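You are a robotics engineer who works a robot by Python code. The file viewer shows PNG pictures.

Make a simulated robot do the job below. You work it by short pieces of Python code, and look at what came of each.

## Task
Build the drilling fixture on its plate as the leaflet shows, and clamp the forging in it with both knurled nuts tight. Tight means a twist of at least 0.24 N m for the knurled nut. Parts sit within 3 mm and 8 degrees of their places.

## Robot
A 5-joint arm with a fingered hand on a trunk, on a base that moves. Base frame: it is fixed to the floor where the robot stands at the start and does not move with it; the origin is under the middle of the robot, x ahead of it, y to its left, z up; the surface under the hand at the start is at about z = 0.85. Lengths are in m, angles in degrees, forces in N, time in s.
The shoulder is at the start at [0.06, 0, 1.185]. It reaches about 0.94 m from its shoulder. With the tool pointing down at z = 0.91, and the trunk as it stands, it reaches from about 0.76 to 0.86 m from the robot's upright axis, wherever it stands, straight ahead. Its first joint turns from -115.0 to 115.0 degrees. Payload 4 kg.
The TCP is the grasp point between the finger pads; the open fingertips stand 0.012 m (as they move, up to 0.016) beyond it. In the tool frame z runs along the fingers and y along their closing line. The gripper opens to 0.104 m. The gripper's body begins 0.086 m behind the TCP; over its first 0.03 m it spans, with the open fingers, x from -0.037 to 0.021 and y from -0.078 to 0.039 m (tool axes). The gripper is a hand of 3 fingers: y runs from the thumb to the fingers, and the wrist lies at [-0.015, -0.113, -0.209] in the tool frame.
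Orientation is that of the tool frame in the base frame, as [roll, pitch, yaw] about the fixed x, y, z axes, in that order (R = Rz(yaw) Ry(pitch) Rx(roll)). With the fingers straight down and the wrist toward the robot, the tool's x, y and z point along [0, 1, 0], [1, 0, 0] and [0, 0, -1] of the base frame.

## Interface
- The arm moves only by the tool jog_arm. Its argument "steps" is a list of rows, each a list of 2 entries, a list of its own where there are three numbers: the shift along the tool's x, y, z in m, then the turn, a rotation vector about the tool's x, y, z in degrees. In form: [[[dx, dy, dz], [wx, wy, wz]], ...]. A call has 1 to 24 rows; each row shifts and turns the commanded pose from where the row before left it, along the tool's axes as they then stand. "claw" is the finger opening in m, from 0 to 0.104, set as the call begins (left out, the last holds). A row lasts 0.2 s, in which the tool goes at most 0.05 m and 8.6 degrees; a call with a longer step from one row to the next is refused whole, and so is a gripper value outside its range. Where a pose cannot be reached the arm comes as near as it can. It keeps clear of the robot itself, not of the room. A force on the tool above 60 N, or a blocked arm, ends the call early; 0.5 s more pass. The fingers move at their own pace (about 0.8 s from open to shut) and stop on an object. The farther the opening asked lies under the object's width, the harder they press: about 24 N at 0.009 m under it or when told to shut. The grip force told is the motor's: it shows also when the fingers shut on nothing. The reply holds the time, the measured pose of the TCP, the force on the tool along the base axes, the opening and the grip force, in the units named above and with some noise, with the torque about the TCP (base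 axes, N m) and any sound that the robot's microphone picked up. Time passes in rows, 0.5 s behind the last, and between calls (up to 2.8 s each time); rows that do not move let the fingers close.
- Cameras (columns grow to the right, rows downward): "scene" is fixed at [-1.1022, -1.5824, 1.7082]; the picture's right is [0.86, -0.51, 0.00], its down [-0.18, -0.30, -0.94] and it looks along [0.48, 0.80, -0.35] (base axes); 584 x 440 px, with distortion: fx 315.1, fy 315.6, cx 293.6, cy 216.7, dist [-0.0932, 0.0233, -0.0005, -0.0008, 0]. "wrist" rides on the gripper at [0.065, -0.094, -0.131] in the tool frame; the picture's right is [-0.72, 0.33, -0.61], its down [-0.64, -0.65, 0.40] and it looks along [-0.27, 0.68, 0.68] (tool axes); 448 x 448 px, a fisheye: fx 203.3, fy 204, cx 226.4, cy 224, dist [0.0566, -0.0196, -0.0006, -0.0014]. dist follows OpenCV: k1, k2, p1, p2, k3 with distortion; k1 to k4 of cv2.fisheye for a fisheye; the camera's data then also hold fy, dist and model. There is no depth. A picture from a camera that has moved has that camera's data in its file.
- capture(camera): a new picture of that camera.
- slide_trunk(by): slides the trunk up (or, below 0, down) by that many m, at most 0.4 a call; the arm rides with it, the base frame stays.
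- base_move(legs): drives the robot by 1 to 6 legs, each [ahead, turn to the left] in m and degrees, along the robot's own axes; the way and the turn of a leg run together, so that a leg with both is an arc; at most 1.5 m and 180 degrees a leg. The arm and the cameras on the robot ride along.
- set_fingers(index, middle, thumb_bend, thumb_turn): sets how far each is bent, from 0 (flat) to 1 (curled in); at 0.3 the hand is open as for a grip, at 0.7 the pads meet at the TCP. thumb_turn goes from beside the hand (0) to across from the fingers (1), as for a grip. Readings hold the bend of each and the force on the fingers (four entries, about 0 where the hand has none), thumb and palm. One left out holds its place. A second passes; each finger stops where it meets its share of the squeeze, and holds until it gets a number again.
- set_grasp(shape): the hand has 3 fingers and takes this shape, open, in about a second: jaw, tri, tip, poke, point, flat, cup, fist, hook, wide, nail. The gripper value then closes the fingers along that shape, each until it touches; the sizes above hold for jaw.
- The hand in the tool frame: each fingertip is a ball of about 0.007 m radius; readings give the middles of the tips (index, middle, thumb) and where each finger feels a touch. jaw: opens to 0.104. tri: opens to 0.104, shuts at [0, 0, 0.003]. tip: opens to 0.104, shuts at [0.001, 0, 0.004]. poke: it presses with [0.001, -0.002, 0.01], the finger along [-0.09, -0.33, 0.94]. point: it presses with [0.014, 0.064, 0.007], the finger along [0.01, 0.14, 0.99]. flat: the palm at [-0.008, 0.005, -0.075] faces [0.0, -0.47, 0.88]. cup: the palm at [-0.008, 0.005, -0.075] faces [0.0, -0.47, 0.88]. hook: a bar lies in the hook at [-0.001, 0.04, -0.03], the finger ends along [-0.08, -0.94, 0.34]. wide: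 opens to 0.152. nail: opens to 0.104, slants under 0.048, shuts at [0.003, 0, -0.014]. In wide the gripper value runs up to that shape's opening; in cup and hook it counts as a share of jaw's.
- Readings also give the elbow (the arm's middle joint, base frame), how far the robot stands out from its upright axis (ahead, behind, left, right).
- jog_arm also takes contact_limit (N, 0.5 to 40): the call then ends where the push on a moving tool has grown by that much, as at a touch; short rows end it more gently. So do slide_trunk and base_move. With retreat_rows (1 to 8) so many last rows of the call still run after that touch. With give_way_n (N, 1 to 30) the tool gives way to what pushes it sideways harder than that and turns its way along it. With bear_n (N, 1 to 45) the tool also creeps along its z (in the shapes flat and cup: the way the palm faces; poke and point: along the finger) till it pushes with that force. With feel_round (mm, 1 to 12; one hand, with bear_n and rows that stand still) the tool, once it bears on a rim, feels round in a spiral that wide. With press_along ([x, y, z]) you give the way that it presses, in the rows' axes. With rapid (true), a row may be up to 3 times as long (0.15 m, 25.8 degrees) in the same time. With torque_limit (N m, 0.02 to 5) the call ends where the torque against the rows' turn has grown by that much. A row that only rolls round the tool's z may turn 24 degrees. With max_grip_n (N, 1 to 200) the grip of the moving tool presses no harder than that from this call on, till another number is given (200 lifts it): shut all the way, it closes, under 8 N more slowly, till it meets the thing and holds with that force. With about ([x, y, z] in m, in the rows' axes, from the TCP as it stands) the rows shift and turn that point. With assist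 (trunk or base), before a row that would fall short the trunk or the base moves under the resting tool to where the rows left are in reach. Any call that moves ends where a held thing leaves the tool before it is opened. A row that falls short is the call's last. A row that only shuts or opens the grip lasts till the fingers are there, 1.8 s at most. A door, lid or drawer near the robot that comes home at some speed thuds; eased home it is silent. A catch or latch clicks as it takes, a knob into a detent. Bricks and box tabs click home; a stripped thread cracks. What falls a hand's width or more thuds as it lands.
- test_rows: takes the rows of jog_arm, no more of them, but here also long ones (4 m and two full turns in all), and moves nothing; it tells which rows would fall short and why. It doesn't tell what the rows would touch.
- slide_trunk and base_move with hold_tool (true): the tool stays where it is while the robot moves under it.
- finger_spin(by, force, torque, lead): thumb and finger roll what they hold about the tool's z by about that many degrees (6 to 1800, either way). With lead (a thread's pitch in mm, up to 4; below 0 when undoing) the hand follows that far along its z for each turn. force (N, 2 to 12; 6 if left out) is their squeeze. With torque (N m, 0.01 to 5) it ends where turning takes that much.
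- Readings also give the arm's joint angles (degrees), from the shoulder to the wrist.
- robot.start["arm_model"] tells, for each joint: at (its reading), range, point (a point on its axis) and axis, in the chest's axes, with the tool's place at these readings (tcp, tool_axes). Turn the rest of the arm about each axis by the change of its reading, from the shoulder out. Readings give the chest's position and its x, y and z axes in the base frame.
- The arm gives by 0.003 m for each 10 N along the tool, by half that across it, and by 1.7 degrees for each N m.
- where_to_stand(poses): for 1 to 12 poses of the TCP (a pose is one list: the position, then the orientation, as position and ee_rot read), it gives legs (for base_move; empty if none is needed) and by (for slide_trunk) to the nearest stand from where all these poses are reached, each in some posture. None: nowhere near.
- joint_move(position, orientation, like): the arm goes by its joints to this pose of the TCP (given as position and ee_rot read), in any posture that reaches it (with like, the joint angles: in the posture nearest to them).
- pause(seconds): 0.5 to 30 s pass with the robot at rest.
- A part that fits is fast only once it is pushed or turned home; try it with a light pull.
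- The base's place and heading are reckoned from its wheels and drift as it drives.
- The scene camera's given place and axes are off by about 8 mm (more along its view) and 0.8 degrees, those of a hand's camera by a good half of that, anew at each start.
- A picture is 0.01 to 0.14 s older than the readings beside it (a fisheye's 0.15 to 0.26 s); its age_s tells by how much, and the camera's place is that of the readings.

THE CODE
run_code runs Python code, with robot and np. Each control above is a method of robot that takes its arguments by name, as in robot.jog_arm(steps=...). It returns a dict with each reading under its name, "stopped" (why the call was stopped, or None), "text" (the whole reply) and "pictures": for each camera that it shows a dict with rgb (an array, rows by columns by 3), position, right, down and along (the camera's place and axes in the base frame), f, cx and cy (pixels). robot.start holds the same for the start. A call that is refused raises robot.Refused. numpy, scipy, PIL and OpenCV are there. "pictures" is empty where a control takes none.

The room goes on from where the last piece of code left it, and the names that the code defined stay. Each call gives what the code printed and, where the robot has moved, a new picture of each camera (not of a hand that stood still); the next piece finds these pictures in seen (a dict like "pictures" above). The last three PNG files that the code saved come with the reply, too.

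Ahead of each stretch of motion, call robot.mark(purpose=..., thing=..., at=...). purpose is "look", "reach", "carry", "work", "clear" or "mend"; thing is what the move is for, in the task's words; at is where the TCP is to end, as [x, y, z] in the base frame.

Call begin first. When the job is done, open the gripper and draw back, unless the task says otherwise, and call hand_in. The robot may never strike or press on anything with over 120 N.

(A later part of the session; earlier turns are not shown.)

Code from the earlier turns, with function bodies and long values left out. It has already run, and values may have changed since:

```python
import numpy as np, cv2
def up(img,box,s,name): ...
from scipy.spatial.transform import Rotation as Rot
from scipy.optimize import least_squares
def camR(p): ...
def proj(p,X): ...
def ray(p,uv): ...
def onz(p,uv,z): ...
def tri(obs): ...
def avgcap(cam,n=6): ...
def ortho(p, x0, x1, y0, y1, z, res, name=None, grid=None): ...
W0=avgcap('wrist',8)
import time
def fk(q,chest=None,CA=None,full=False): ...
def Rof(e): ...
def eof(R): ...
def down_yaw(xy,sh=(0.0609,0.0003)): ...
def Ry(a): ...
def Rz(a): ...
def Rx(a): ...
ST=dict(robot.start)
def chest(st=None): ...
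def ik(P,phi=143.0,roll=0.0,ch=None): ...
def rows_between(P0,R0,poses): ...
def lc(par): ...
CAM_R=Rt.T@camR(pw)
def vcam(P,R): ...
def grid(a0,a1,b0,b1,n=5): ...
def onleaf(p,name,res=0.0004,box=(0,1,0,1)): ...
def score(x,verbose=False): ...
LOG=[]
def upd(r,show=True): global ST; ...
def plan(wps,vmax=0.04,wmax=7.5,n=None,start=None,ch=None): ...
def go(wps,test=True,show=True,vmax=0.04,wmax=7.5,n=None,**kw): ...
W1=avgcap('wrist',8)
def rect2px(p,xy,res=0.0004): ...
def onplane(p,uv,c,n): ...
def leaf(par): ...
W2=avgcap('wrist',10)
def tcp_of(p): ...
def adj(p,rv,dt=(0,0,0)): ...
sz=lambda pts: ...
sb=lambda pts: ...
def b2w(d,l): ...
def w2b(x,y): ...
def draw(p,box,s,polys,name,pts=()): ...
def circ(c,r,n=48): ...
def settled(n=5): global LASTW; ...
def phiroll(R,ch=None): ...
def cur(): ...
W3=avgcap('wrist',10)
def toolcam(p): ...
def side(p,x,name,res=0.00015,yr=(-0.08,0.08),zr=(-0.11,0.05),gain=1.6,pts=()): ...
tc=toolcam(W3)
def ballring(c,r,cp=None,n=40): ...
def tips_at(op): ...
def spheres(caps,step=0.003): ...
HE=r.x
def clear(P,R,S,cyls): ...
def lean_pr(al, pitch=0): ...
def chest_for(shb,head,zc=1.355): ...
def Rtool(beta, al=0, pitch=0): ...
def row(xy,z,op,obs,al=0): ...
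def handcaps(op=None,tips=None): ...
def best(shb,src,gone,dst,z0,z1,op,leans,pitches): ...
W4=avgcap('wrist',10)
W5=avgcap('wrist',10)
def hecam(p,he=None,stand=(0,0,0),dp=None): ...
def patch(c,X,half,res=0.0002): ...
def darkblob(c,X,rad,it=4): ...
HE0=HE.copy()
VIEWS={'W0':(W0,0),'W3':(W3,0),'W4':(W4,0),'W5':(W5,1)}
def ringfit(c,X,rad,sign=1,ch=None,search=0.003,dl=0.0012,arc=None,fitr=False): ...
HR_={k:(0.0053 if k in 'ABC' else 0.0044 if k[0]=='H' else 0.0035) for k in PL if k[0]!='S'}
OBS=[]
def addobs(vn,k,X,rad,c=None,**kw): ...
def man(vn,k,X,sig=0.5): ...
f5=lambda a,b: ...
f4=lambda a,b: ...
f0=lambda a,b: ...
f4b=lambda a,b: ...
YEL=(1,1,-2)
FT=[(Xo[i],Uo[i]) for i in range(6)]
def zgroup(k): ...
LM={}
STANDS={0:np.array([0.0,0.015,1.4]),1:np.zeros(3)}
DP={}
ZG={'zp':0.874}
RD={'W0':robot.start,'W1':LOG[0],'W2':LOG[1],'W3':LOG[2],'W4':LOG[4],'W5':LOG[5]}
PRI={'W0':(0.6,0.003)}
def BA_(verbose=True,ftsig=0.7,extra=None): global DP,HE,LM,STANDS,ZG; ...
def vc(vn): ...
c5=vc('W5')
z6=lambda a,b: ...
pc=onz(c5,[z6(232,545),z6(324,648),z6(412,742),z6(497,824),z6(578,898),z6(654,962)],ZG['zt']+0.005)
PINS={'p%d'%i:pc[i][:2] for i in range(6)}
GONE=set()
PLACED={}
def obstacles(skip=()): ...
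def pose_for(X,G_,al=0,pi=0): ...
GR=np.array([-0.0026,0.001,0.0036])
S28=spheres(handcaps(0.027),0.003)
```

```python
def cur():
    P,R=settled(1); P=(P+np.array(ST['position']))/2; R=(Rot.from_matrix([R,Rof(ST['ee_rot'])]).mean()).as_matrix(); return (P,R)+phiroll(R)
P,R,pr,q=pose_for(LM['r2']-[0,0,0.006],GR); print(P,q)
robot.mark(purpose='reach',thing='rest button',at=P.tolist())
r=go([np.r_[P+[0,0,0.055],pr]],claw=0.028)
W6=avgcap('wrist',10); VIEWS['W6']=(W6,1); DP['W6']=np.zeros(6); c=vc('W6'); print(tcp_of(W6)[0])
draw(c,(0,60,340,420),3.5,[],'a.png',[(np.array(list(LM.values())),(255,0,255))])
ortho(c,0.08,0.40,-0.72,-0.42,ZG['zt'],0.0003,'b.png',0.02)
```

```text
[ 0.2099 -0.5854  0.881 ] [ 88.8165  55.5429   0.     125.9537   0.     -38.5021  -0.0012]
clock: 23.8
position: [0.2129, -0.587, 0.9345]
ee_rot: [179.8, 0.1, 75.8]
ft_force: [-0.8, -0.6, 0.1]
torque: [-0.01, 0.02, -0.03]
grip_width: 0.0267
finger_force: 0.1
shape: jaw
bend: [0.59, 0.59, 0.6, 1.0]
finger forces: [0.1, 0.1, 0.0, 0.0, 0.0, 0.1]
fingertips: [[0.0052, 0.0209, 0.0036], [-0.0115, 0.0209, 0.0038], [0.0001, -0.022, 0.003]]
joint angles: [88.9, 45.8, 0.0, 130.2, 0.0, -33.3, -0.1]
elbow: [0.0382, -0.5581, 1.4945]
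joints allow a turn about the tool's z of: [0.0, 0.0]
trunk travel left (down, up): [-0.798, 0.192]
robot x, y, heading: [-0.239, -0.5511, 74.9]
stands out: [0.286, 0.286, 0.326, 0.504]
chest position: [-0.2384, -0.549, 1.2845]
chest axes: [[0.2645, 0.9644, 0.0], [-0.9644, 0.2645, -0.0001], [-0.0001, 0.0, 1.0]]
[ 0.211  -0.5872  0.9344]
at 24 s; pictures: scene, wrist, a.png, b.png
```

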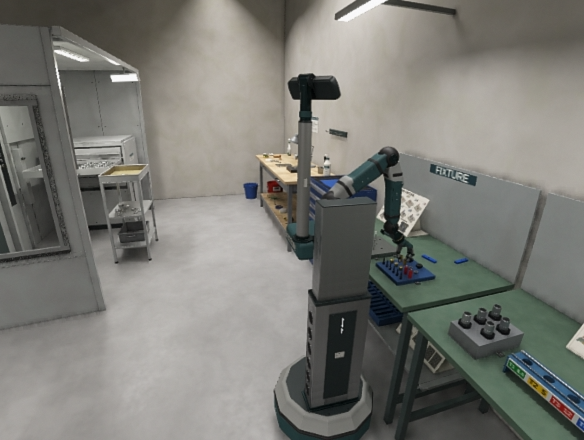

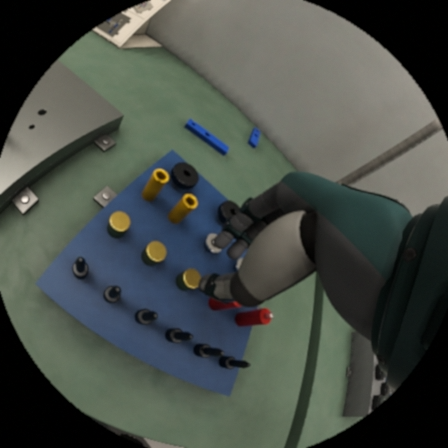

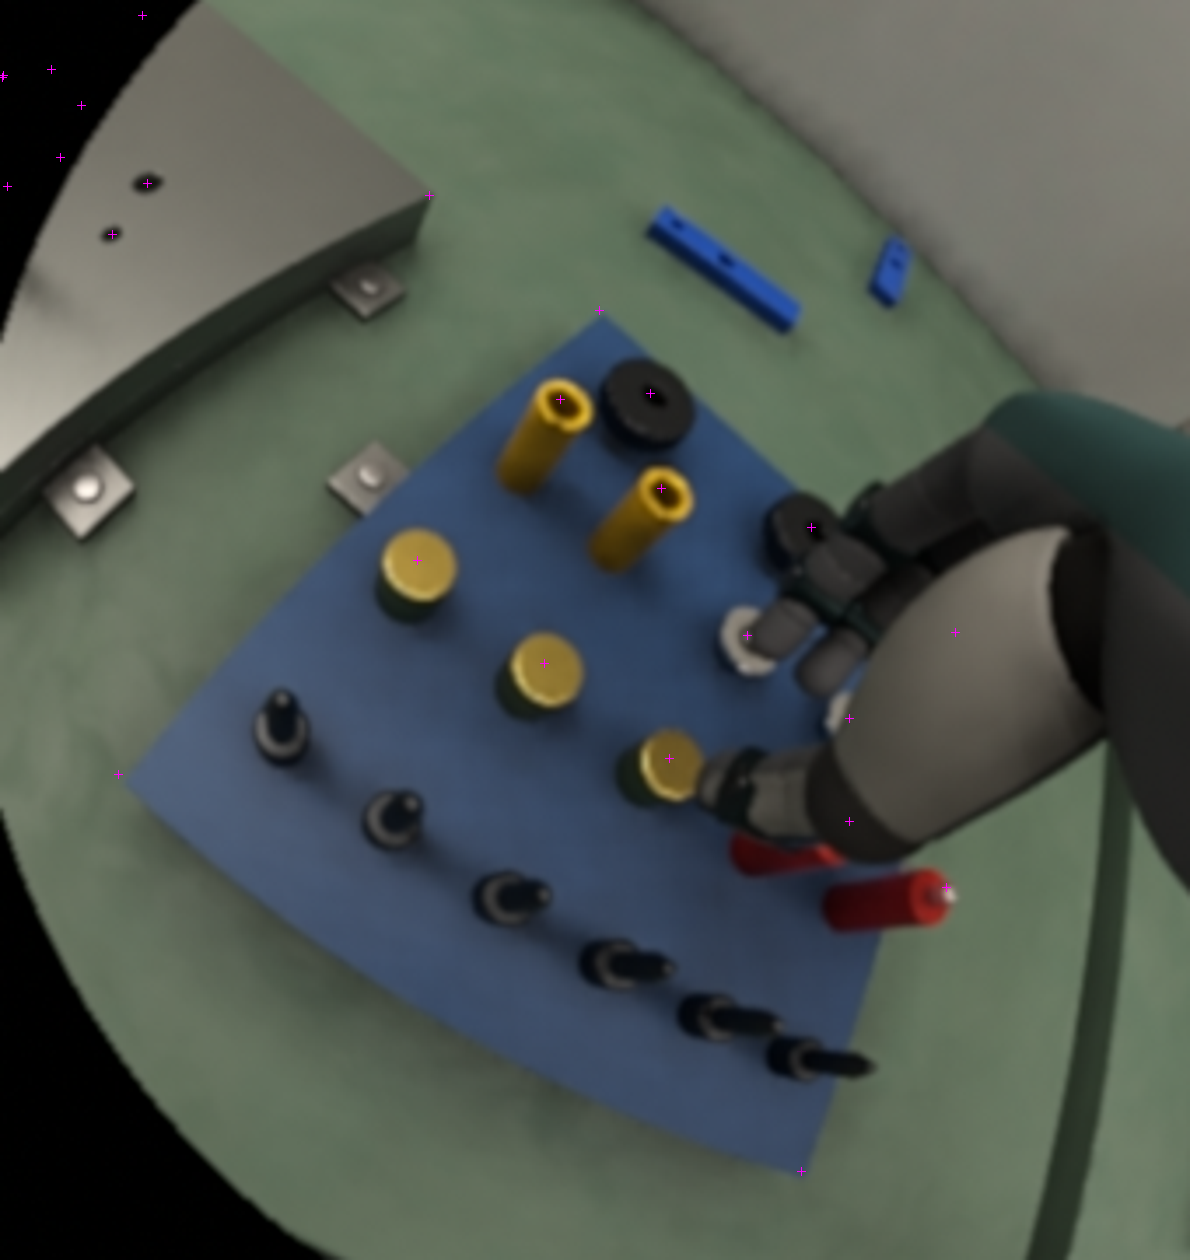

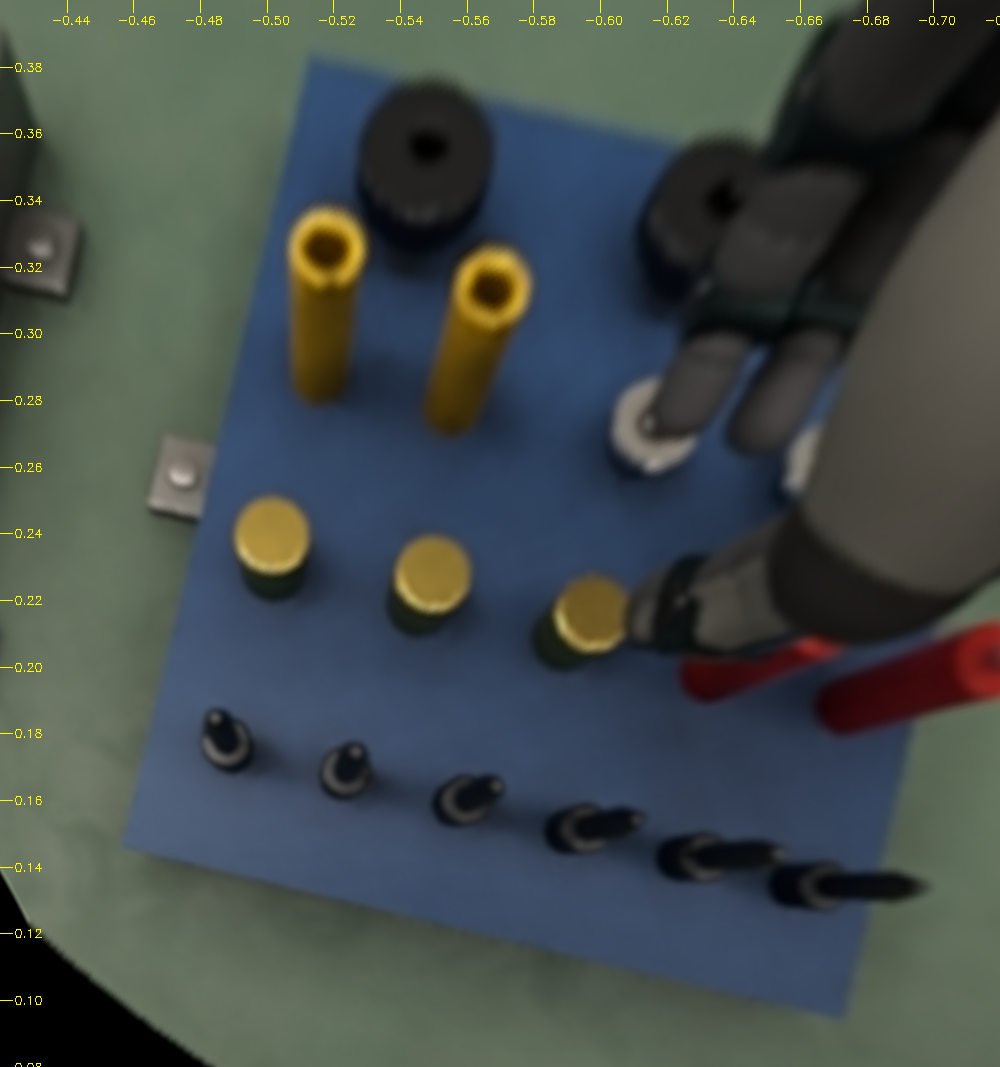

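```python
c=vc('W6'); zt0=ZG['zt']; f6=lambda a,b:(0.40-b*.0003,-0.42-a*.0003,zt0)
def manc(vn,c,k,X,sig=0.4): OBS.append((vn,k,proj(c,X)[0],sig))
for k in('r0','r1'): print(k,addobs('W6',k,LM[k],0.0102,c=c,sign=-1,ch=YEL,fitr=True))
print(addobs('W6','r2',LM['r2'],0.0102,c=c,sign=-1,ch=YEL,arc=(-20,200)))
for k in('C','P6'): print(k,addobs('W6',k,LM[k],HR_[k],c=c))
for k,ab in dict(s0=(327,247),s1=(492,288),n0=(427,146),tTL=(310,53),tBL=(123,846),tBR=(845,1019),w0=(653,422)).items(): manc('W6',c,k,f6(*ab))
OBS.append(('W6','cTR',np.array([430,197])/3.5+[-.5,59.5],0.4)); OBS.append(('W6','h1',np.array([949,895])/3.5+[-.5,59.5],0.5))
BA_(); c=vc('W6')
tipsuv=[proj(hecam(W6,HE0*0+HEprev,(0,0,0)),f6(*ab))[0] for ab in[]] if False else None
im=draw(c,(60,240,270,385),6.5,[(circ((*PINS[k],ZG['zt']+z),r_),(255,255,0)) for k in PINS for z,r_ in[(0,.0065),(0.012,.0065),(0.034,.004),(0.042,.001)]],'a.png')
print({k:LM[k] for k in('r0','r1','r2','C')})
q=hecam(toolcam(W6)); draw(q,(185,215,265,310),10,[(ballring(t,0.007,q['position']),(255,255,0)) for t in ST['fingertips']],'b.png')
```

```text
r0 (array([ 0.2302, -0.502 ,  0.8834]), np.float64(10.898091316223145), np.float64(0.010300713033344868))
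r1 (array([ 0.2195, -0.546 ,  0.8834]), np.float64(10.290759086608887), np.float64(0.010291780878326263))
(array([ 0.2086, -0.5895,  0.8834]), np.float64(9.158875465393066), 0.0102)
C (array([ 0.3098, -0.3334,  0.8702]), np.float64(6.313536167144775), 0.0053)
P6 (array([ 0.2822, -0.3429,  0.8702]), np.float64(7.147211074829102), 0.0035)
cost 25.3998729393436 246 HE [-0.0218  0.3129 -0.272 ] [-6.8632  1.5904  2.7998] sd [0.1392 0.1295 0.1594] [0.573  0.7204 0.9771]
{1: array([0., 0., 0.]), 0: array([0.0089, 0.0123, 1.3203])} {'zS': 0.9406, 'zh': 0.9148, 'zn': 0.885, 'zp': 0.8707, 'zr': 0.8838, 'zs': 0.9049, 'zt': 0.8651, 'zw': 0.8786} [0.0019 0.0032 0.0018 0.0017 0.0017 0.0017 0.0019 0.0024]
W0 27 rms 0.22 max 0.50 cTL [0.01 0.32 0.02] [-5.   1.9  2.1]
W3 5 rms 0.31 max 0.45 cTL [ 0.04 -0.13  0.01] [ 0.3 -0.3 -0.4]
W4 21 rms 0.20 max 0.46 tTL [ 0.02 -0.03  0.03] [-0.   0.1  0.4]
W5 28 rms 0.22 max 0.70 tBL [ 0.01  0.07 -0.06] [-0.5 -0.5  0.3]
W6 14 rms 0.16 max 0.34 cTR [-0.04  0.03  0.03] [ 0.5  0.5 -0.4]
{'r0': array([ 0.2301, -0.5015,  0.8838]), 'r1': array([ 0.2195, -0.5453,  0.8838]), 'r2': array([ 0.2088, -0.5888,  0.8838]), 'C': array([ 0.3089, -0.3343,  0.8707])}
at 24 s; pictures: a.png, b.png
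```

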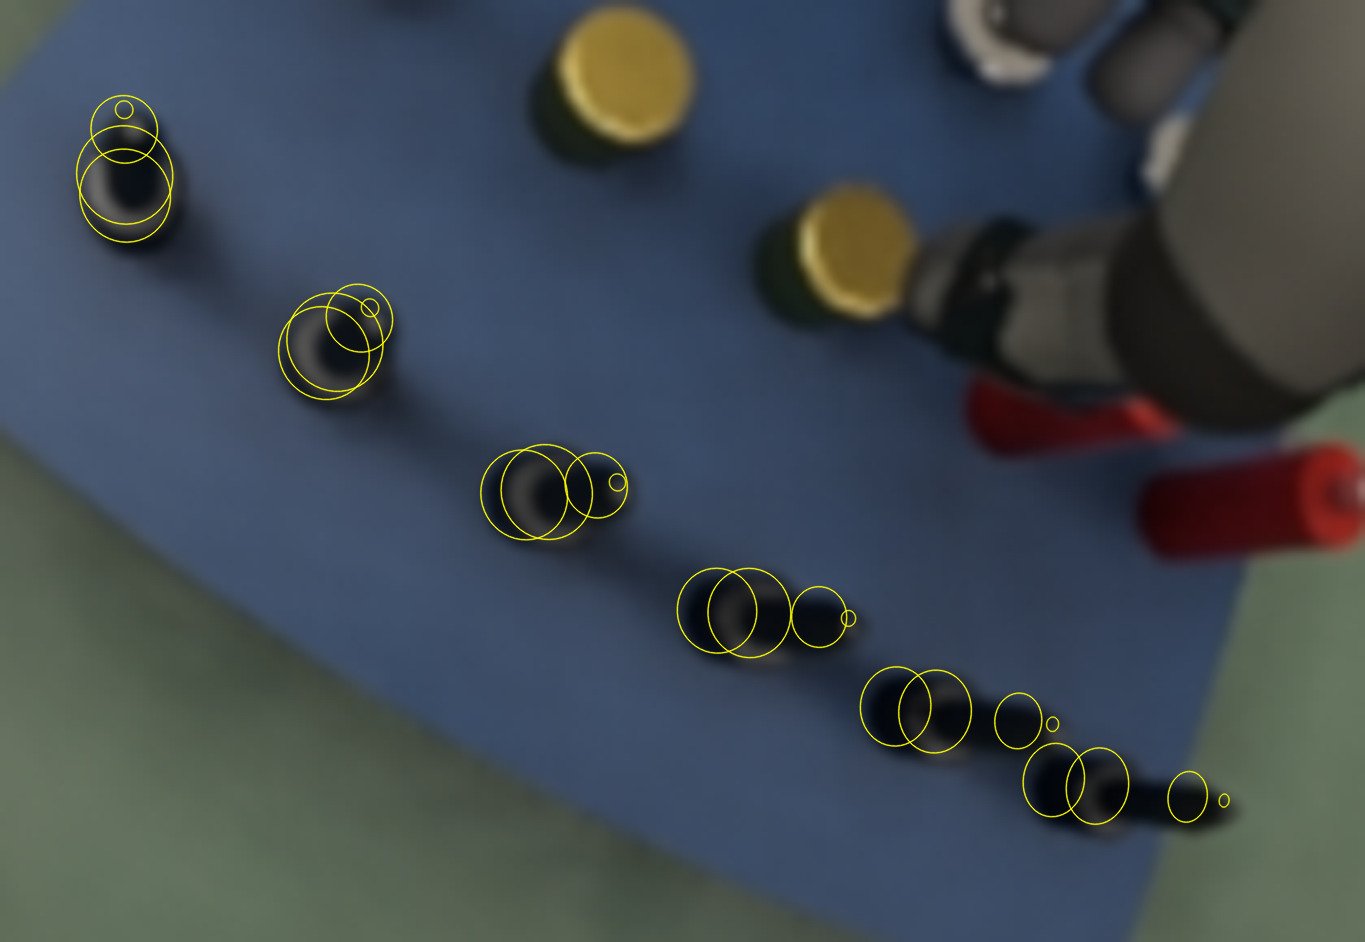

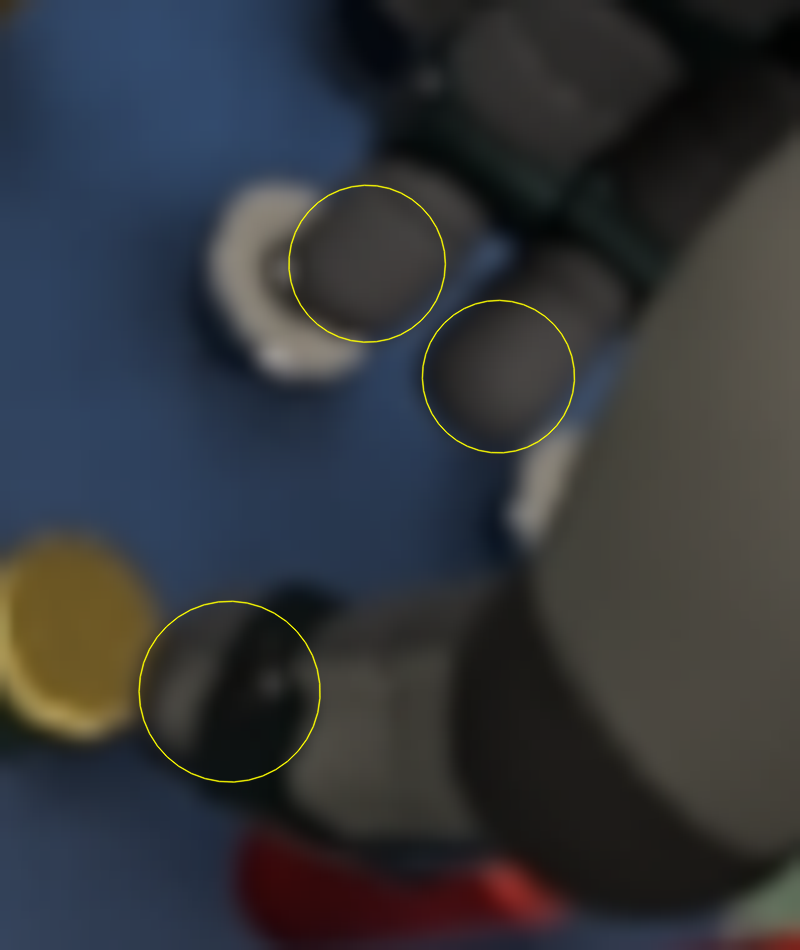

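```python
import re,ast
def cmd_pose():
    pts=[];D=[[1.5,0,0],[-1.5,0,0],[0,1.5,0],[0,-1.5,0],[0,0,-1.5]]
    T=np.array(ST['fingertips']); A=[];B=[]
    for d in D:
        t=robot.test_rows(steps=[[d,[0,0,0]]])['text']; m=re.search(r'\(base frame\): (\[\[.*\]\])',t); B+=ast.literal_eval(m.group(1)); A+=(T+d).tolist()
    A=np.array(A);B=np.array(B); R=Rot.align_vectors(B-B.mean(0),A-A.mean(0))[0].as_matrix(); return B.mean(0)-R@A.mean(0),R
t0=time.time(); Pc,Rc=cmd_pose(); print(time.time()-t0,Pc,eof(Rc),'manifold',eof(ik(Pc,*phiroll(Rc))[1]))
print(ST['position'],ST['ee_rot'],tcp_of(W6)[0],eof(tcp_of(W6)[1]),'asked',P+[0,0,0.055],eof(R))
print(robot.test_rows(steps=[[[0,0,0],[0,0,0]]]))
```

```text
4.7409257888793945 [ 0.2114 -0.5855  0.9348] [179.8932  -0.1088  75.8351] manifold [179.8932  -0.1088  75.632 ]
[0.2129, -0.587, 0.9345] [179.8, 0.1, 75.8] [ 0.211  -0.5872  0.9344] [179.862    0.0703  75.8996] asked [ 0.2099 -0.5854  0.936 ] [-179.997     0.024    75.8238]
{'stopped': None, 'text': 'every row is in reach\nfingertips at the last pose, as now bent (base frame): [[0.233, -0.585, 0.931], [0.229, -0.602, 0.931], [0.19, -0.58, 0.932]]', 'every row is in reach': '', 'fingertips at the last pose, as now bent (base frame)': [[0.233, -0.585, 0.931], [0.229, -0.602, 0.931], [0.19, -0.58, 0.932]], 'pictures': {}}
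at 24 s; pictures: scene, wrist
```

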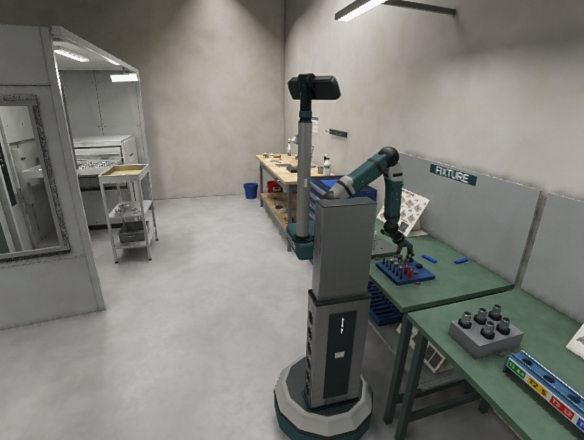

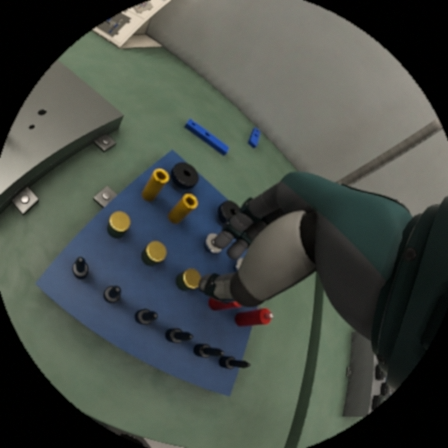

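```python
def cmd_pose():
    D=[[1.2,0.37,-0.5],[-1.3,0.41,-0.45],[0.13,-1.4,-0.53],[0.07,0.3,1.43]]
    T=np.array(ST['fingertips']); A=[];B=[]
    for d in D:
        t=robot.test_rows(steps=[[d,[0,0,0]]])['text']; m=re.search(r'\(base frame\): (\[\[.*\]\])',t); B+=ast.literal_eval(m.group(1)); A+=(T+d).tolist()
    A=np.array(A);B=np.array(B); R=Rot.align_vectors(B-B.mean(0),A-A.mean(0))[0].as_matrix(); return B.mean(0)-R@A.mean(0),R
CMD=(Pc,Rc); OFF=np.zeros(3)   # OFF = true(map) - commanded
def cur():
    return (CMD[0],CMD[1])+phiroll(CMD[1])
def jog(rows,show=True,requery=False,**kw):
    global CMD
    r=upd(robot.jog_arm(steps=rows,**kw),False)
    if r['stopped'] or requery or any(k in kw for k in('bear_n','give_way_n','feel_round')): CMD=cmd_pose()
    else:
        P,R=CMD
        for d,w_ in rows: P=P+R@np.array(d); R=R@Rot.from_rotvec(np.radians(w_)).as_matrix()
        CMD=(P,R)
    if show: brief(r)
    return r
SKIP=('ee_rot','shape','elbow','joints allow','trunk travel','robot x','stands out','chest','joint angles')
def brief(r): print(' | '.join(l for l in r['text'].split('\n') if not l.startswith(SKIP)),'| rot',r.get('ee_rot'),'| cmd',CMD[0])
def go(wps,test=True,show=True,vmax=0.04,wmax=7.5,n=None,tail=0,head=0,**kw):
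    wps=[np.r_[np.array(w_[:3])-OFF,w_[3:]] for w_ in wps]
    rows,poses,qs=plan(wps,vmax,wmax,n); Z=[[0,0,0],[0,0,0]]; rows=[Z]*head+rows+[Z]*tail
    if test:
        t=robot.test_rows(steps=rows[:24])
        if 'every row is in reach' not in t['text']: print(t['text']); raise RuntimeError('reach')
    for i in range(0,len(rows),24):
        r=jog(rows[i:i+24],show,**kw)
        if r['stopped']: break
    return r
def true_of(vn):
    P,R=tcp_of(VIEWS[vn][0]); d=DP[vn]; return P+d[3:],Rot.from_rotvec(d[:3]).as_matrix()@R
Pt,Rt_=true_of('W6'); OFF=Pt-CMD[0]; print('OFF',OFF)
P,R,pr,q=pose_for(LM['r2']-[0,0,0.007],GR); print(P)
r=go([np.r_[P,pr]],vmax=0.015,contact_limit=4)
W7=avgcap('wrist',6)
up(W7['rgb'],(150,180,300,330),6,'a.png')
```

```text
OFF [ 0.0002 -0.0012 -0.0008]
[ 0.2085 -0.586   0.8804]
clock: 26.8 | position: [0.2111, -0.5852, 0.8837] | ft_force: [-0.3, 0.3, 1.4] | torque: [-0.01, 0.0, 0.0] | grip_width: 0.0271 | finger_force: 0.0 | bend: [0.59, 0.59, 0.6, 1.0] | finger forces: [0.0, 0.1, 0.0, 0.0, 1.2, 0.0] | fingertips: [[0.0052, 0.0209, 0.0036], [-0.0115, 0.0209, 0.0038], [0.0001, -0.022, 0.003]] | touch: [-, -, [0.0038, -0.0254, 0.0124]] | stopped in row 6: the force on the tool changed by as much as was asked; the commanded pose now lies on the row's line, as far along as the tool got | rot [179.8, 0.0, 75.9] | cmd [ 0.2085 -0.5849  0.8843]
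at 27 s; pictures: scene, wrist, a.png
```

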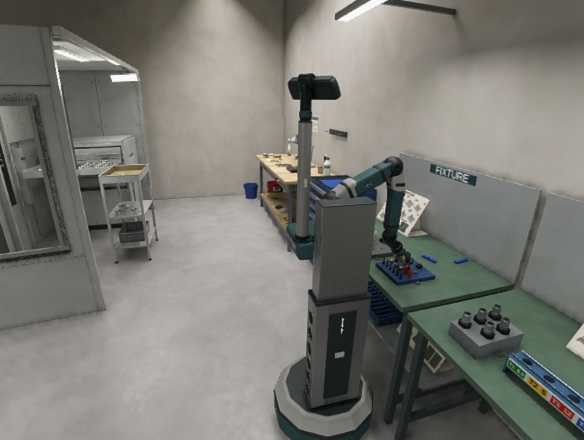

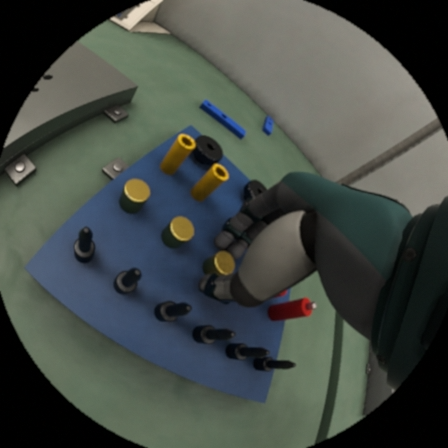

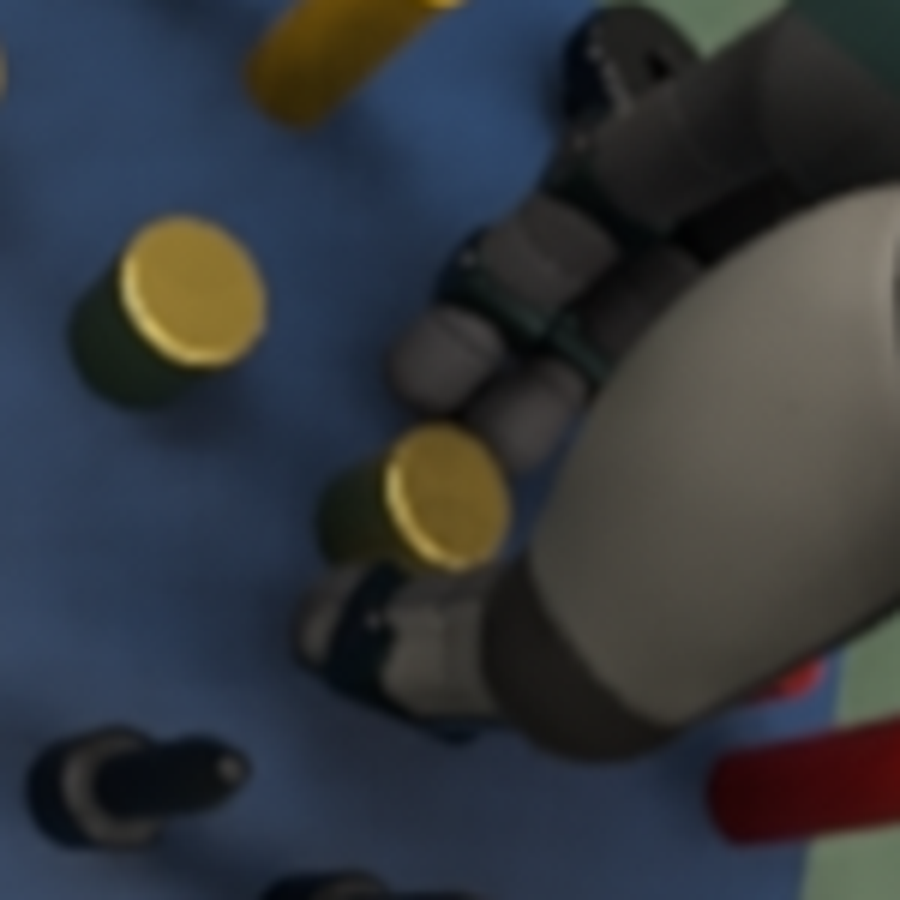

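```python
VIEWS['W7']=(W7,1); DP['W7']=np.zeros(6); c=vc('W7'); print(tcp_of(W7)[0],eof(tcp_of(W7)[1]))
for k in('r0','r1'): print(k,addobs('W7',k,LM[k],0.0102,c=c,sign=-1,ch=YEL,fitr=True,search=0.005))
print(addobs('W7','r2',LM['r2'],0.0102,c=c,sign=-1,ch=YEL,search=0.005))
draw(c,(0,60,340,420),3.5,[],'a.png',[(np.array(list(LM.values())),(255,0,255))])
ortho(c,0.08,0.40,-0.72,-0.42,ZG['zt'],0.0003,'b.png',0.02); c7=c
```

```text
[ 0.209  -0.5853  0.8845] [179.8243   0.103   75.9573]
r0 (array([ 0.2317, -0.5014,  0.8838]), np.float64(11.428604125976562), np.float64(0.01039182867249384))
r1 (array([ 0.221 , -0.546 ,  0.8838]), np.float64(11.015437126159668), np.float64(0.010443122145780318))
(array([ 0.2102, -0.5902,  0.8838]), np.float64(8.079564094543457), 0.0102)
at 27 s; pictures: a.png, b.png
```

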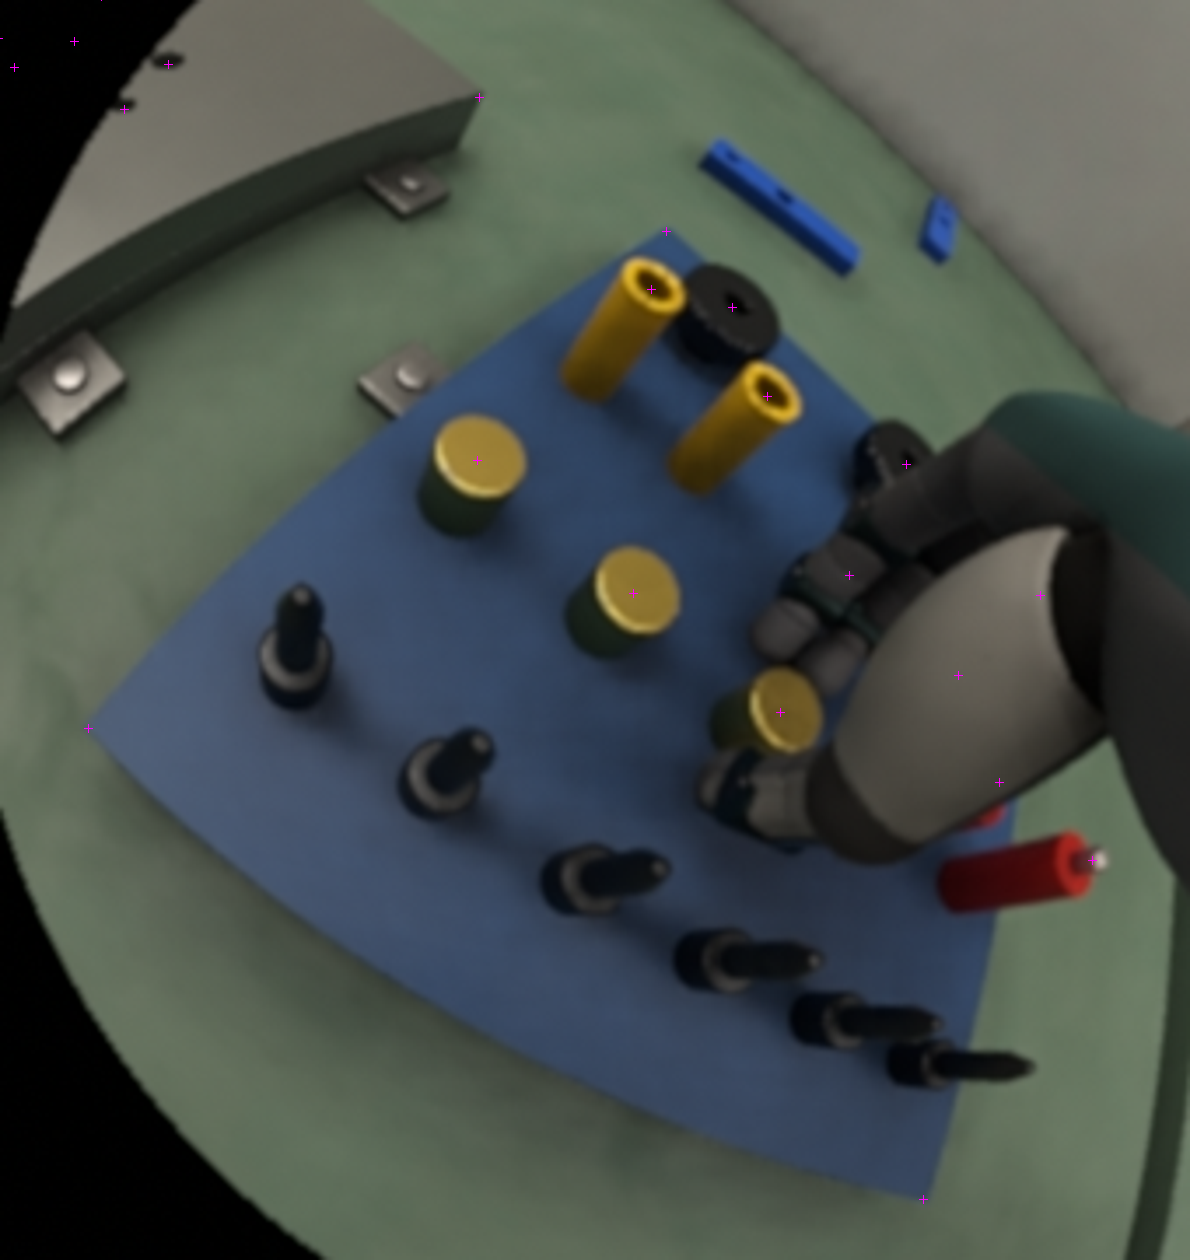

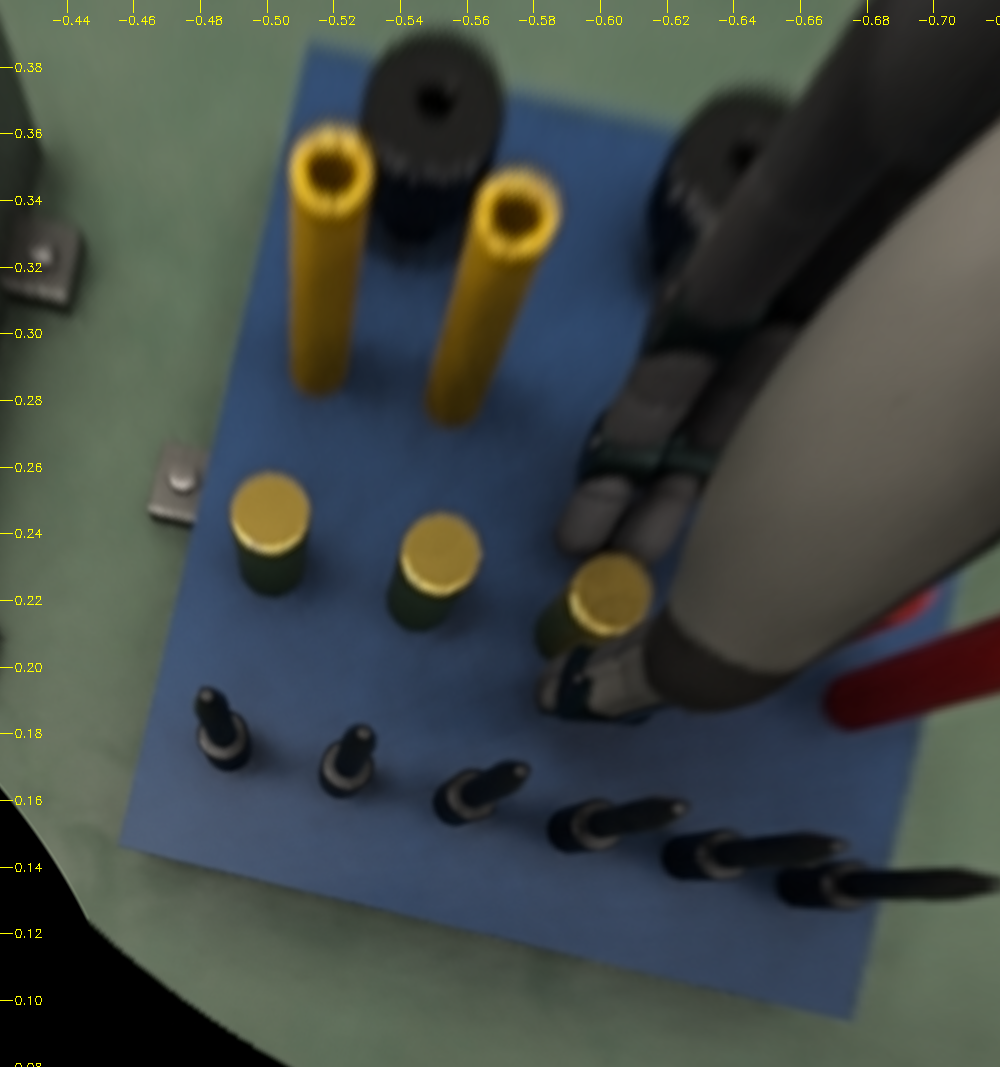

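```python
zt1=ZG['zt']; f7=lambda a,b:(0.40-b*.0003,-0.42-a*.0003,zt1)
for k,ab in dict(s0=(332,169),s1=(517,214),n0=(434,101),tTL=(310,41),tBL=(119,846),tBR=(853,1020)).items(): manc('W7',c7,k,f7(*ab))
u35=lambda a,b:np.array([a+.5,b+.5])/3.5+[-.5,59.5]
for k,ab in dict(cTR=(480,96),h1=(1098,860),C=(168,60),q0=(301,594),q1=(480,744),q2=(660,868),q3=(815,960),q4=(935,1024),q5=(1030,1067)).items(): OBS.append(('W7',k,u35(*ab),0.35))
for k,ab in dict(q0=(282,699),q1=(411,803),q2=(543,895),q3=(668,968),q4=(775,1025),q5=(870,1066)).items(): OBS.append(('W6',k,u35(*ab),0.35))
OBS.append(('W5','q5',z6(733,988),0.6)); ZG['zq']=0.907
print('without touch'); BA_()
ex=lambda he,Z,L:[(Z['zt']-(0.8841-0.0124))/0.0007]
print('with touch'); BA_(extra=ex)
print('with touch, loose tips'); BA_(extra=ex,ftsig=2.0)
```

```text
without touch
cost 32.81876530713068 303 HE [-0.0317  0.2522 -0.2677] [-6.6252  1.4037  2.6712] sd [0.1291 0.1194 0.1583] [0.5517 0.7297 0.9785]
{1: array([0., 0., 0.]), 0: array([0.0084, 0.0115, 1.3016])} {'zS': 0.9416, 'zh': 0.9155, 'zn': 0.8866, 'zp': 0.8717, 'zq': 0.9075, 'zr': 0.8856, 'zs': 0.9064, 'zt': 0.8664, 'zw': 0.8803} [0.0019 0.0019 0.0016 0.0016 0.0018 0.0016 0.0015 0.0017 0.0022]
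W0 27 rms 0.22 max 0.54 cTL [0.01 0.28 0.03] [-5.2  1.8  1.9]
W3 5 rms 0.33 max 0.49 cTL [ 0.02 -0.11  0.02] [ 0.2 -0.4 -0.3]
W4 21 rms 0.22 max 0.57 tTL [ 0.01 -0.03  0.03] [0.  0.3 0.6]
W5 29 rms 0.26 max 0.73 tBL [ 0.01  0.08 -0.05] [-0.6 -0.7  0.3]
W6 20 rms 0.16 max 0.33 q1 [-0.1   0.01  0.03] [0.5 0.6 0.2]
W7 18 rms 0.18 max 0.51 cTR [ 0.05  0.   -0.01] [ 0.1  0.1 -1.3]
with touch
cost 36.717065826298004 304 HE [-0.0022  0.2568 -0.3811] [-6.0674  0.0898  0.7616] sd [0.1298 0.1199 0.1624] [0.5319 0.7386 0.8769]
{1: array([0., 0., 0.]), 0: array([0.0061, 0.0097, 1.26  ])} {'zS': 0.9448, 'zh': 0.919, 'zn': 0.8902, 'zp': 0.8753, 'zq': 0.9111, 'zr': 0.8893, 'zs': 0.9099, 'zt': 0.8709, 'zw': 0.884} [0.0016 0.0015 0.0011 0.0011 0.0013 0.001  0.001  0.0008 0.0019]
W0 27 rms 0.22 max 0.57 cTL [0.02 0.27 0.05] [-5.3  1.4  1.3]
W3 5 rms 0.34 max 0.51 cTL [-0.01 -0.1   0.03] [ 0.2 -0.7 -0. ]
W4 21 rms 0.19 max 0.44 cTR [ 0.03 -0.03  0.04] [0.  0.6 0.5]
W5 29 rms 0.29 max 0.97 tBL [ 0.03  0.06 -0.05] [-0.6 -1.   0.1]
W6 20 rms 0.16 max 0.33 q1 [-0.09 -0.01  0.03] [0.5 0.7 0.7]
W7 18 rms 0.19 max 0.49 cTR [ 0.05 -0.01 -0.01] [ 0.1  0.2 -0.4]
with touch, loose tips
cost 31.14808316351037 304 HE [-0.038   0.2784 -0.4958] [-5.7034 -1.3839 -0.804 ] sd [0.1325 0.1213 0.1983] [0.8131 1.0268 1.0535]
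{1: array([0., 0., 0.]), 0: array([0.0049, 0.0097, 1.2726])} {'zS': 0.9461, 'zh': 0.9201, 'zn': 0.8914, 'zp': 0.8767, 'zq': 0.9122, 'zr': 0.8905, 'zs': 0.9111, 'zt': 0.8715, 'zw': 0.8851} [0.0016 0.0016 0.0012 0.0011 0.0014 0.001  0.001  0.0007 0.0019]
W0 27 rms 0.22 max 0.49 cTL [0.02 0.28 0.05] [-5.1  1.6  1.2]
W3 5 rms 0.31 max 0.44 cTL [ 0.02 -0.12  0.03] [ 0.4 -0.4 -0.2]
W4 21 rms 0.21 max 0.49 tTL [ 0.02 -0.01  0.04] [-0.2  0.3  0.4]
W5 29 rms 0.27 max 0.80 tBL [ 0.01  0.08 -0.05] [-0.7 -0.6  0.1]
W6 20 rms 0.16 max 0.33 q1 [-0.09  0.    0.03] [0.5 0.6 0.5]
W7 18 rms 0.18 max 0.51 cTR [ 0.05 -0.   -0.01] [ 0.2  0.1 -0.7]
at 27 s; pictures: none, as the robot has not moved
```

```python
BA_(extra=ex,ftsig=1.3)
Pt,Rt_=true_of('W7'); OFF=Pt-CMD[0]; print('OFF',OFF,'rest top in tool',Rt_.T@(LM['r2']-Pt))
P,R,pr,q=pose_for(LM['r2']-[0,0,0.0075],GR); print(P-Pt)
r=go([np.r_[P,pr]],claw=0.0,tail=4)
W8=avgcap('wrist',6)
up(W8['rgb'],(150,180,300,330),6,'a.png')
```

```text
cost 32.76475793563314 304 HE [-0.0277  0.2705 -0.4603] [-5.7795 -0.9109 -0.3539] sd [0.1318 0.1208 0.1817] [0.6594 0.8938 0.9803]
{1: array([0., 0., 0.]), 0: array([0.0053, 0.0098, 1.2682])} {'zS': 0.9458, 'zh': 0.9198, 'zn': 0.891, 'zp': 0.8763, 'zq': 0.9119, 'zr': 0.8902, 'zs': 0.9108, 'zt': 0.8714, 'zw': 0.8848} [0.0016 0.0015 0.0011 0.0011 0.0013 0.001  0.001  0.0007 0.0019]
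W0 27 rms 0.22 max 0.51 cTL [0.02 0.28 0.05] [-5.2  1.6  1.3]
W3 5 rms 0.32 max 0.46 cTL [ 0.01 -0.11  0.03] [ 0.4 -0.5 -0.2]
W4 21 rms 0.21 max 0.43 cTR [ 0.02 -0.02  0.04] [-0.1  0.4  0.5]
W5 29 rms 0.28 max 0.86 tBL [ 0.02  0.08 -0.05] [-0.7 -0.8  0.1]
W6 20 rms 0.16 max 0.33 q1 [-0.09 -0.    0.03] [0.5 0.6 0.6]
W7 18 rms 0.18 max 0.50 cTR [ 0.05 -0.   -0.01] [ 0.2  0.1 -0.6]
OFF [ 0.0006 -0.0004 -0.0004] rest top in tool [-0.0013 -0.0028 -0.0063]
[-0.0034  0.0022  0.0024]
clock: 28.1 | position: [0.2052, -0.5825, 0.8869] | ft_force: [0.7, 0.2, -0.3] | mean force: [0.62, -0.04, 0.0] | torque: [0.0, 0.02, 0.0] | grip_width: 0.0121 | finger_force: 16.7 | bend: [0.66, 0.66, 0.65, 1.0] | finger forces: [9.4, 4.4, 0.1, 0.1, 13.9, 0.0] | fingertips: [[0.006, 0.0122, 0.0037], [-0.0125, 0.0125, 0.0035], [0.0004, -0.0145, 0.0032]] | touch: [[0.0038, 0.01, 0.0036], [-0.0089, 0.0086, 0.0044], [-0.001, -0.0085, 0.0037]] | rot [179.8, -0.1, 75.9] | cmd [ 0.2051 -0.5827  0.8866]
at 28 s; pictures: scene, wrist, a.png
```

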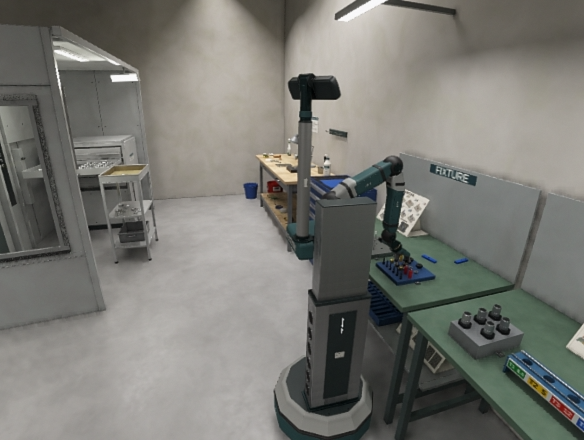

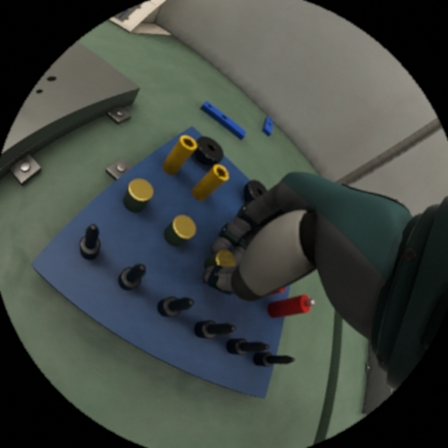

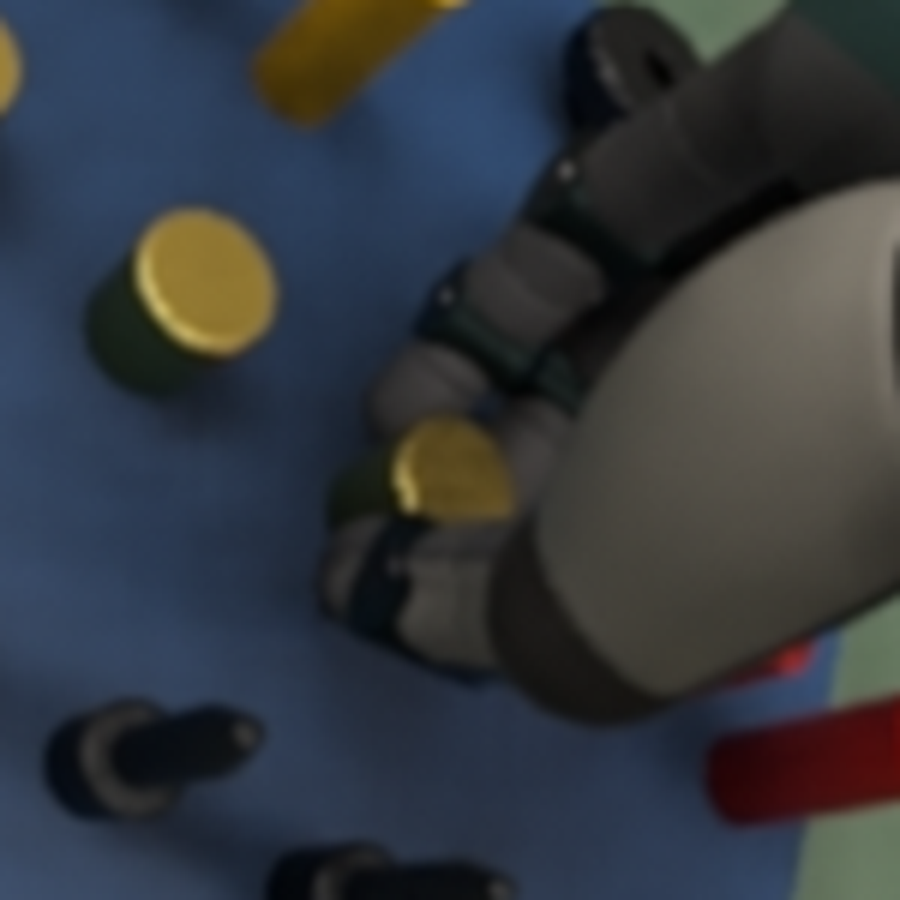

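```python
def circ3(T,rad):
    T=np.array([t for t in T if t is not None and not isinstance(t,str)],float)
    r=least_squares(lambda c:np.hypot(T[:,0]-c[0],T[:,1]-c[1])-rad,[-0.002,0.001]); return r.x,r.fun
print(ST['touch']); g,e=circ3(ST['touch'],0.010); print(g,e)
VIEWS['W8']=(W8,1); DP['W8']=np.zeros(6); c=vc('W8')
for k in('r0','r1'): addobs('W8',k,LM[k],0.0102,c=c,sign=-1,ch=YEL,search=0.004)
addobs('W8','r2',LM['r2'],0.0102,c=c,sign=-1,ch=YEL,arc=(-60,110))
for k in('s0','s1'): print(addobs('W8',k,LM[k],0.0048,c=c,sign=1,ch=YEL,fitr=True))
for k in('C','P6'): addobs('W8',k,LM[k],HR_[k],c=c,search=0.004)
BA_(extra=ex,ftsig=1.3); Pt,Rt_=true_of('W8'); OFF=Pt-CMD[0]; print('OFF',OFF,'rest top in tool',Rt_.T@(LM['r2']-Pt))
G=np.r_[g,Pt[2]-ZG['zt']]; print('G',G)   # the shoulder's centre in the tool frame
P1,R1,pr,q=pose_for(LM['C'],G); print(P1)
robot.mark(purpose='carry',thing='rest button',at=P1.tolist())
GONE.add('r2')
r=go([np.r_[Pt+[0,0,0.04],pr],np.r_[Pt*.8+P1*.2+[0,0,0.078],pr],np.r_[P1*.93+Pt*.07+[0,0,0.065],pr],np.r_[P1+[0,0,0.032],pr]])
W9=avgcap('wrist',8); VIEWS['W9']=(W9,1); DP['W9']=np.zeros(6); c=vc('W9')
draw(c,(110,150,300,340),6,[],'a.png',[(np.array(list(LM.values())),(255,0,255))])
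```

```text
[[0.0038, 0.01, 0.0036], [-0.0089, 0.0086, 0.0044], [-0.001, -0.0085, 0.0037]]
[-0.0017  0.0016] [0.0001 0.0001 0.0001]
(array([ 0.284 , -0.5133,  0.9108]), np.float64(10.65605640411377), np.float64(0.004224983173382583))
(array([ 0.2747, -0.5522,  0.9108]), np.float64(10.151900291442871), np.float64(0.0041363634718329795))
cost 40.69668306553284 324 HE [-0.0486  0.2633 -0.4596] [-5.7734 -0.9571 -0.2773] sd [0.1302 0.1164 0.1805] [0.6531 0.8865 0.9627]
{1: array([0., 0., 0.]), 0: array([0.0053, 0.0097, 1.2739])} {'zS': 0.9457, 'zh': 0.9199, 'zn': 0.8911, 'zp': 0.8762, 'zq': 0.9121, 'zr': 0.8903, 'zs': 0.9104, 'zt': 0.8714, 'zw': 0.8849} [0.0016 0.0015 0.0011 0.0011 0.0013 0.001  0.001  0.0007 0.0019]
W0 27 rms 0.22 max 0.51 cTL [0.02 0.32 0.04] [-5.   1.6  1.1]
W3 5 rms 0.32 max 0.46 cTL [ 0.01 -0.11  0.03] [ 0.4 -0.5 -0.2]
W4 21 rms 0.20 max 0.43 cTR [ 0.03 -0.01  0.04] [-0.1  0.4  0.5]
W5 29 rms 0.28 max 0.83 tBL [ 0.01  0.09 -0.05] [-0.6 -0.8  0.2]
W6 20 rms 0.18 max 0.33 q1 [-0.11  0.02  0.02] [0.6 0.6 0.7]
W7 18 rms 0.26 max 0.64 s1 [ 0.04  0.04 -0.02] [ 0.2  0.  -0.5]
W8 7 rms 0.22 max 0.42 r2 [ 0.04 -0.1   0.01] [-0.2  0.2 -0.3]
OFF [ 0.0003 -0.0006 -0.0002] rest top in tool [-0.0026  0.0013 -0.0039]
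G [-0.0017  0.0016  0.0151]
[ 0.3028 -0.3326  0.8913]
clock: 30.8 | position: [0.3028, -0.3331, 0.922] | ft_force: [0.1, 0.2, -0.7] | torque: [-0.03, 0.01, 0.0] | grip_width: 0.0122 | finger_force: 24.1 | bend: [0.67, 0.66, 0.64, 1.0] | finger forces: [14.8, 9.6, 0.0, 0.1, 20.9, 0.1] | fingertips: [[0.0075, 0.0112, 0.0039], [-0.0109, 0.0134, 0.0034], [-0.0001, -0.0133, 0.0024]] | touch: [[0.0048, 0.0082, 0.0032], [-0.0094, 0.0092, 0.0042], [-0.0007, -0.0081, 0.0021]] | rot [180.0, -0.1, 104.9] | cmd [ 0.3024 -0.332   0.9235]
at 31 s; pictures: scene, wrist, a.png
```

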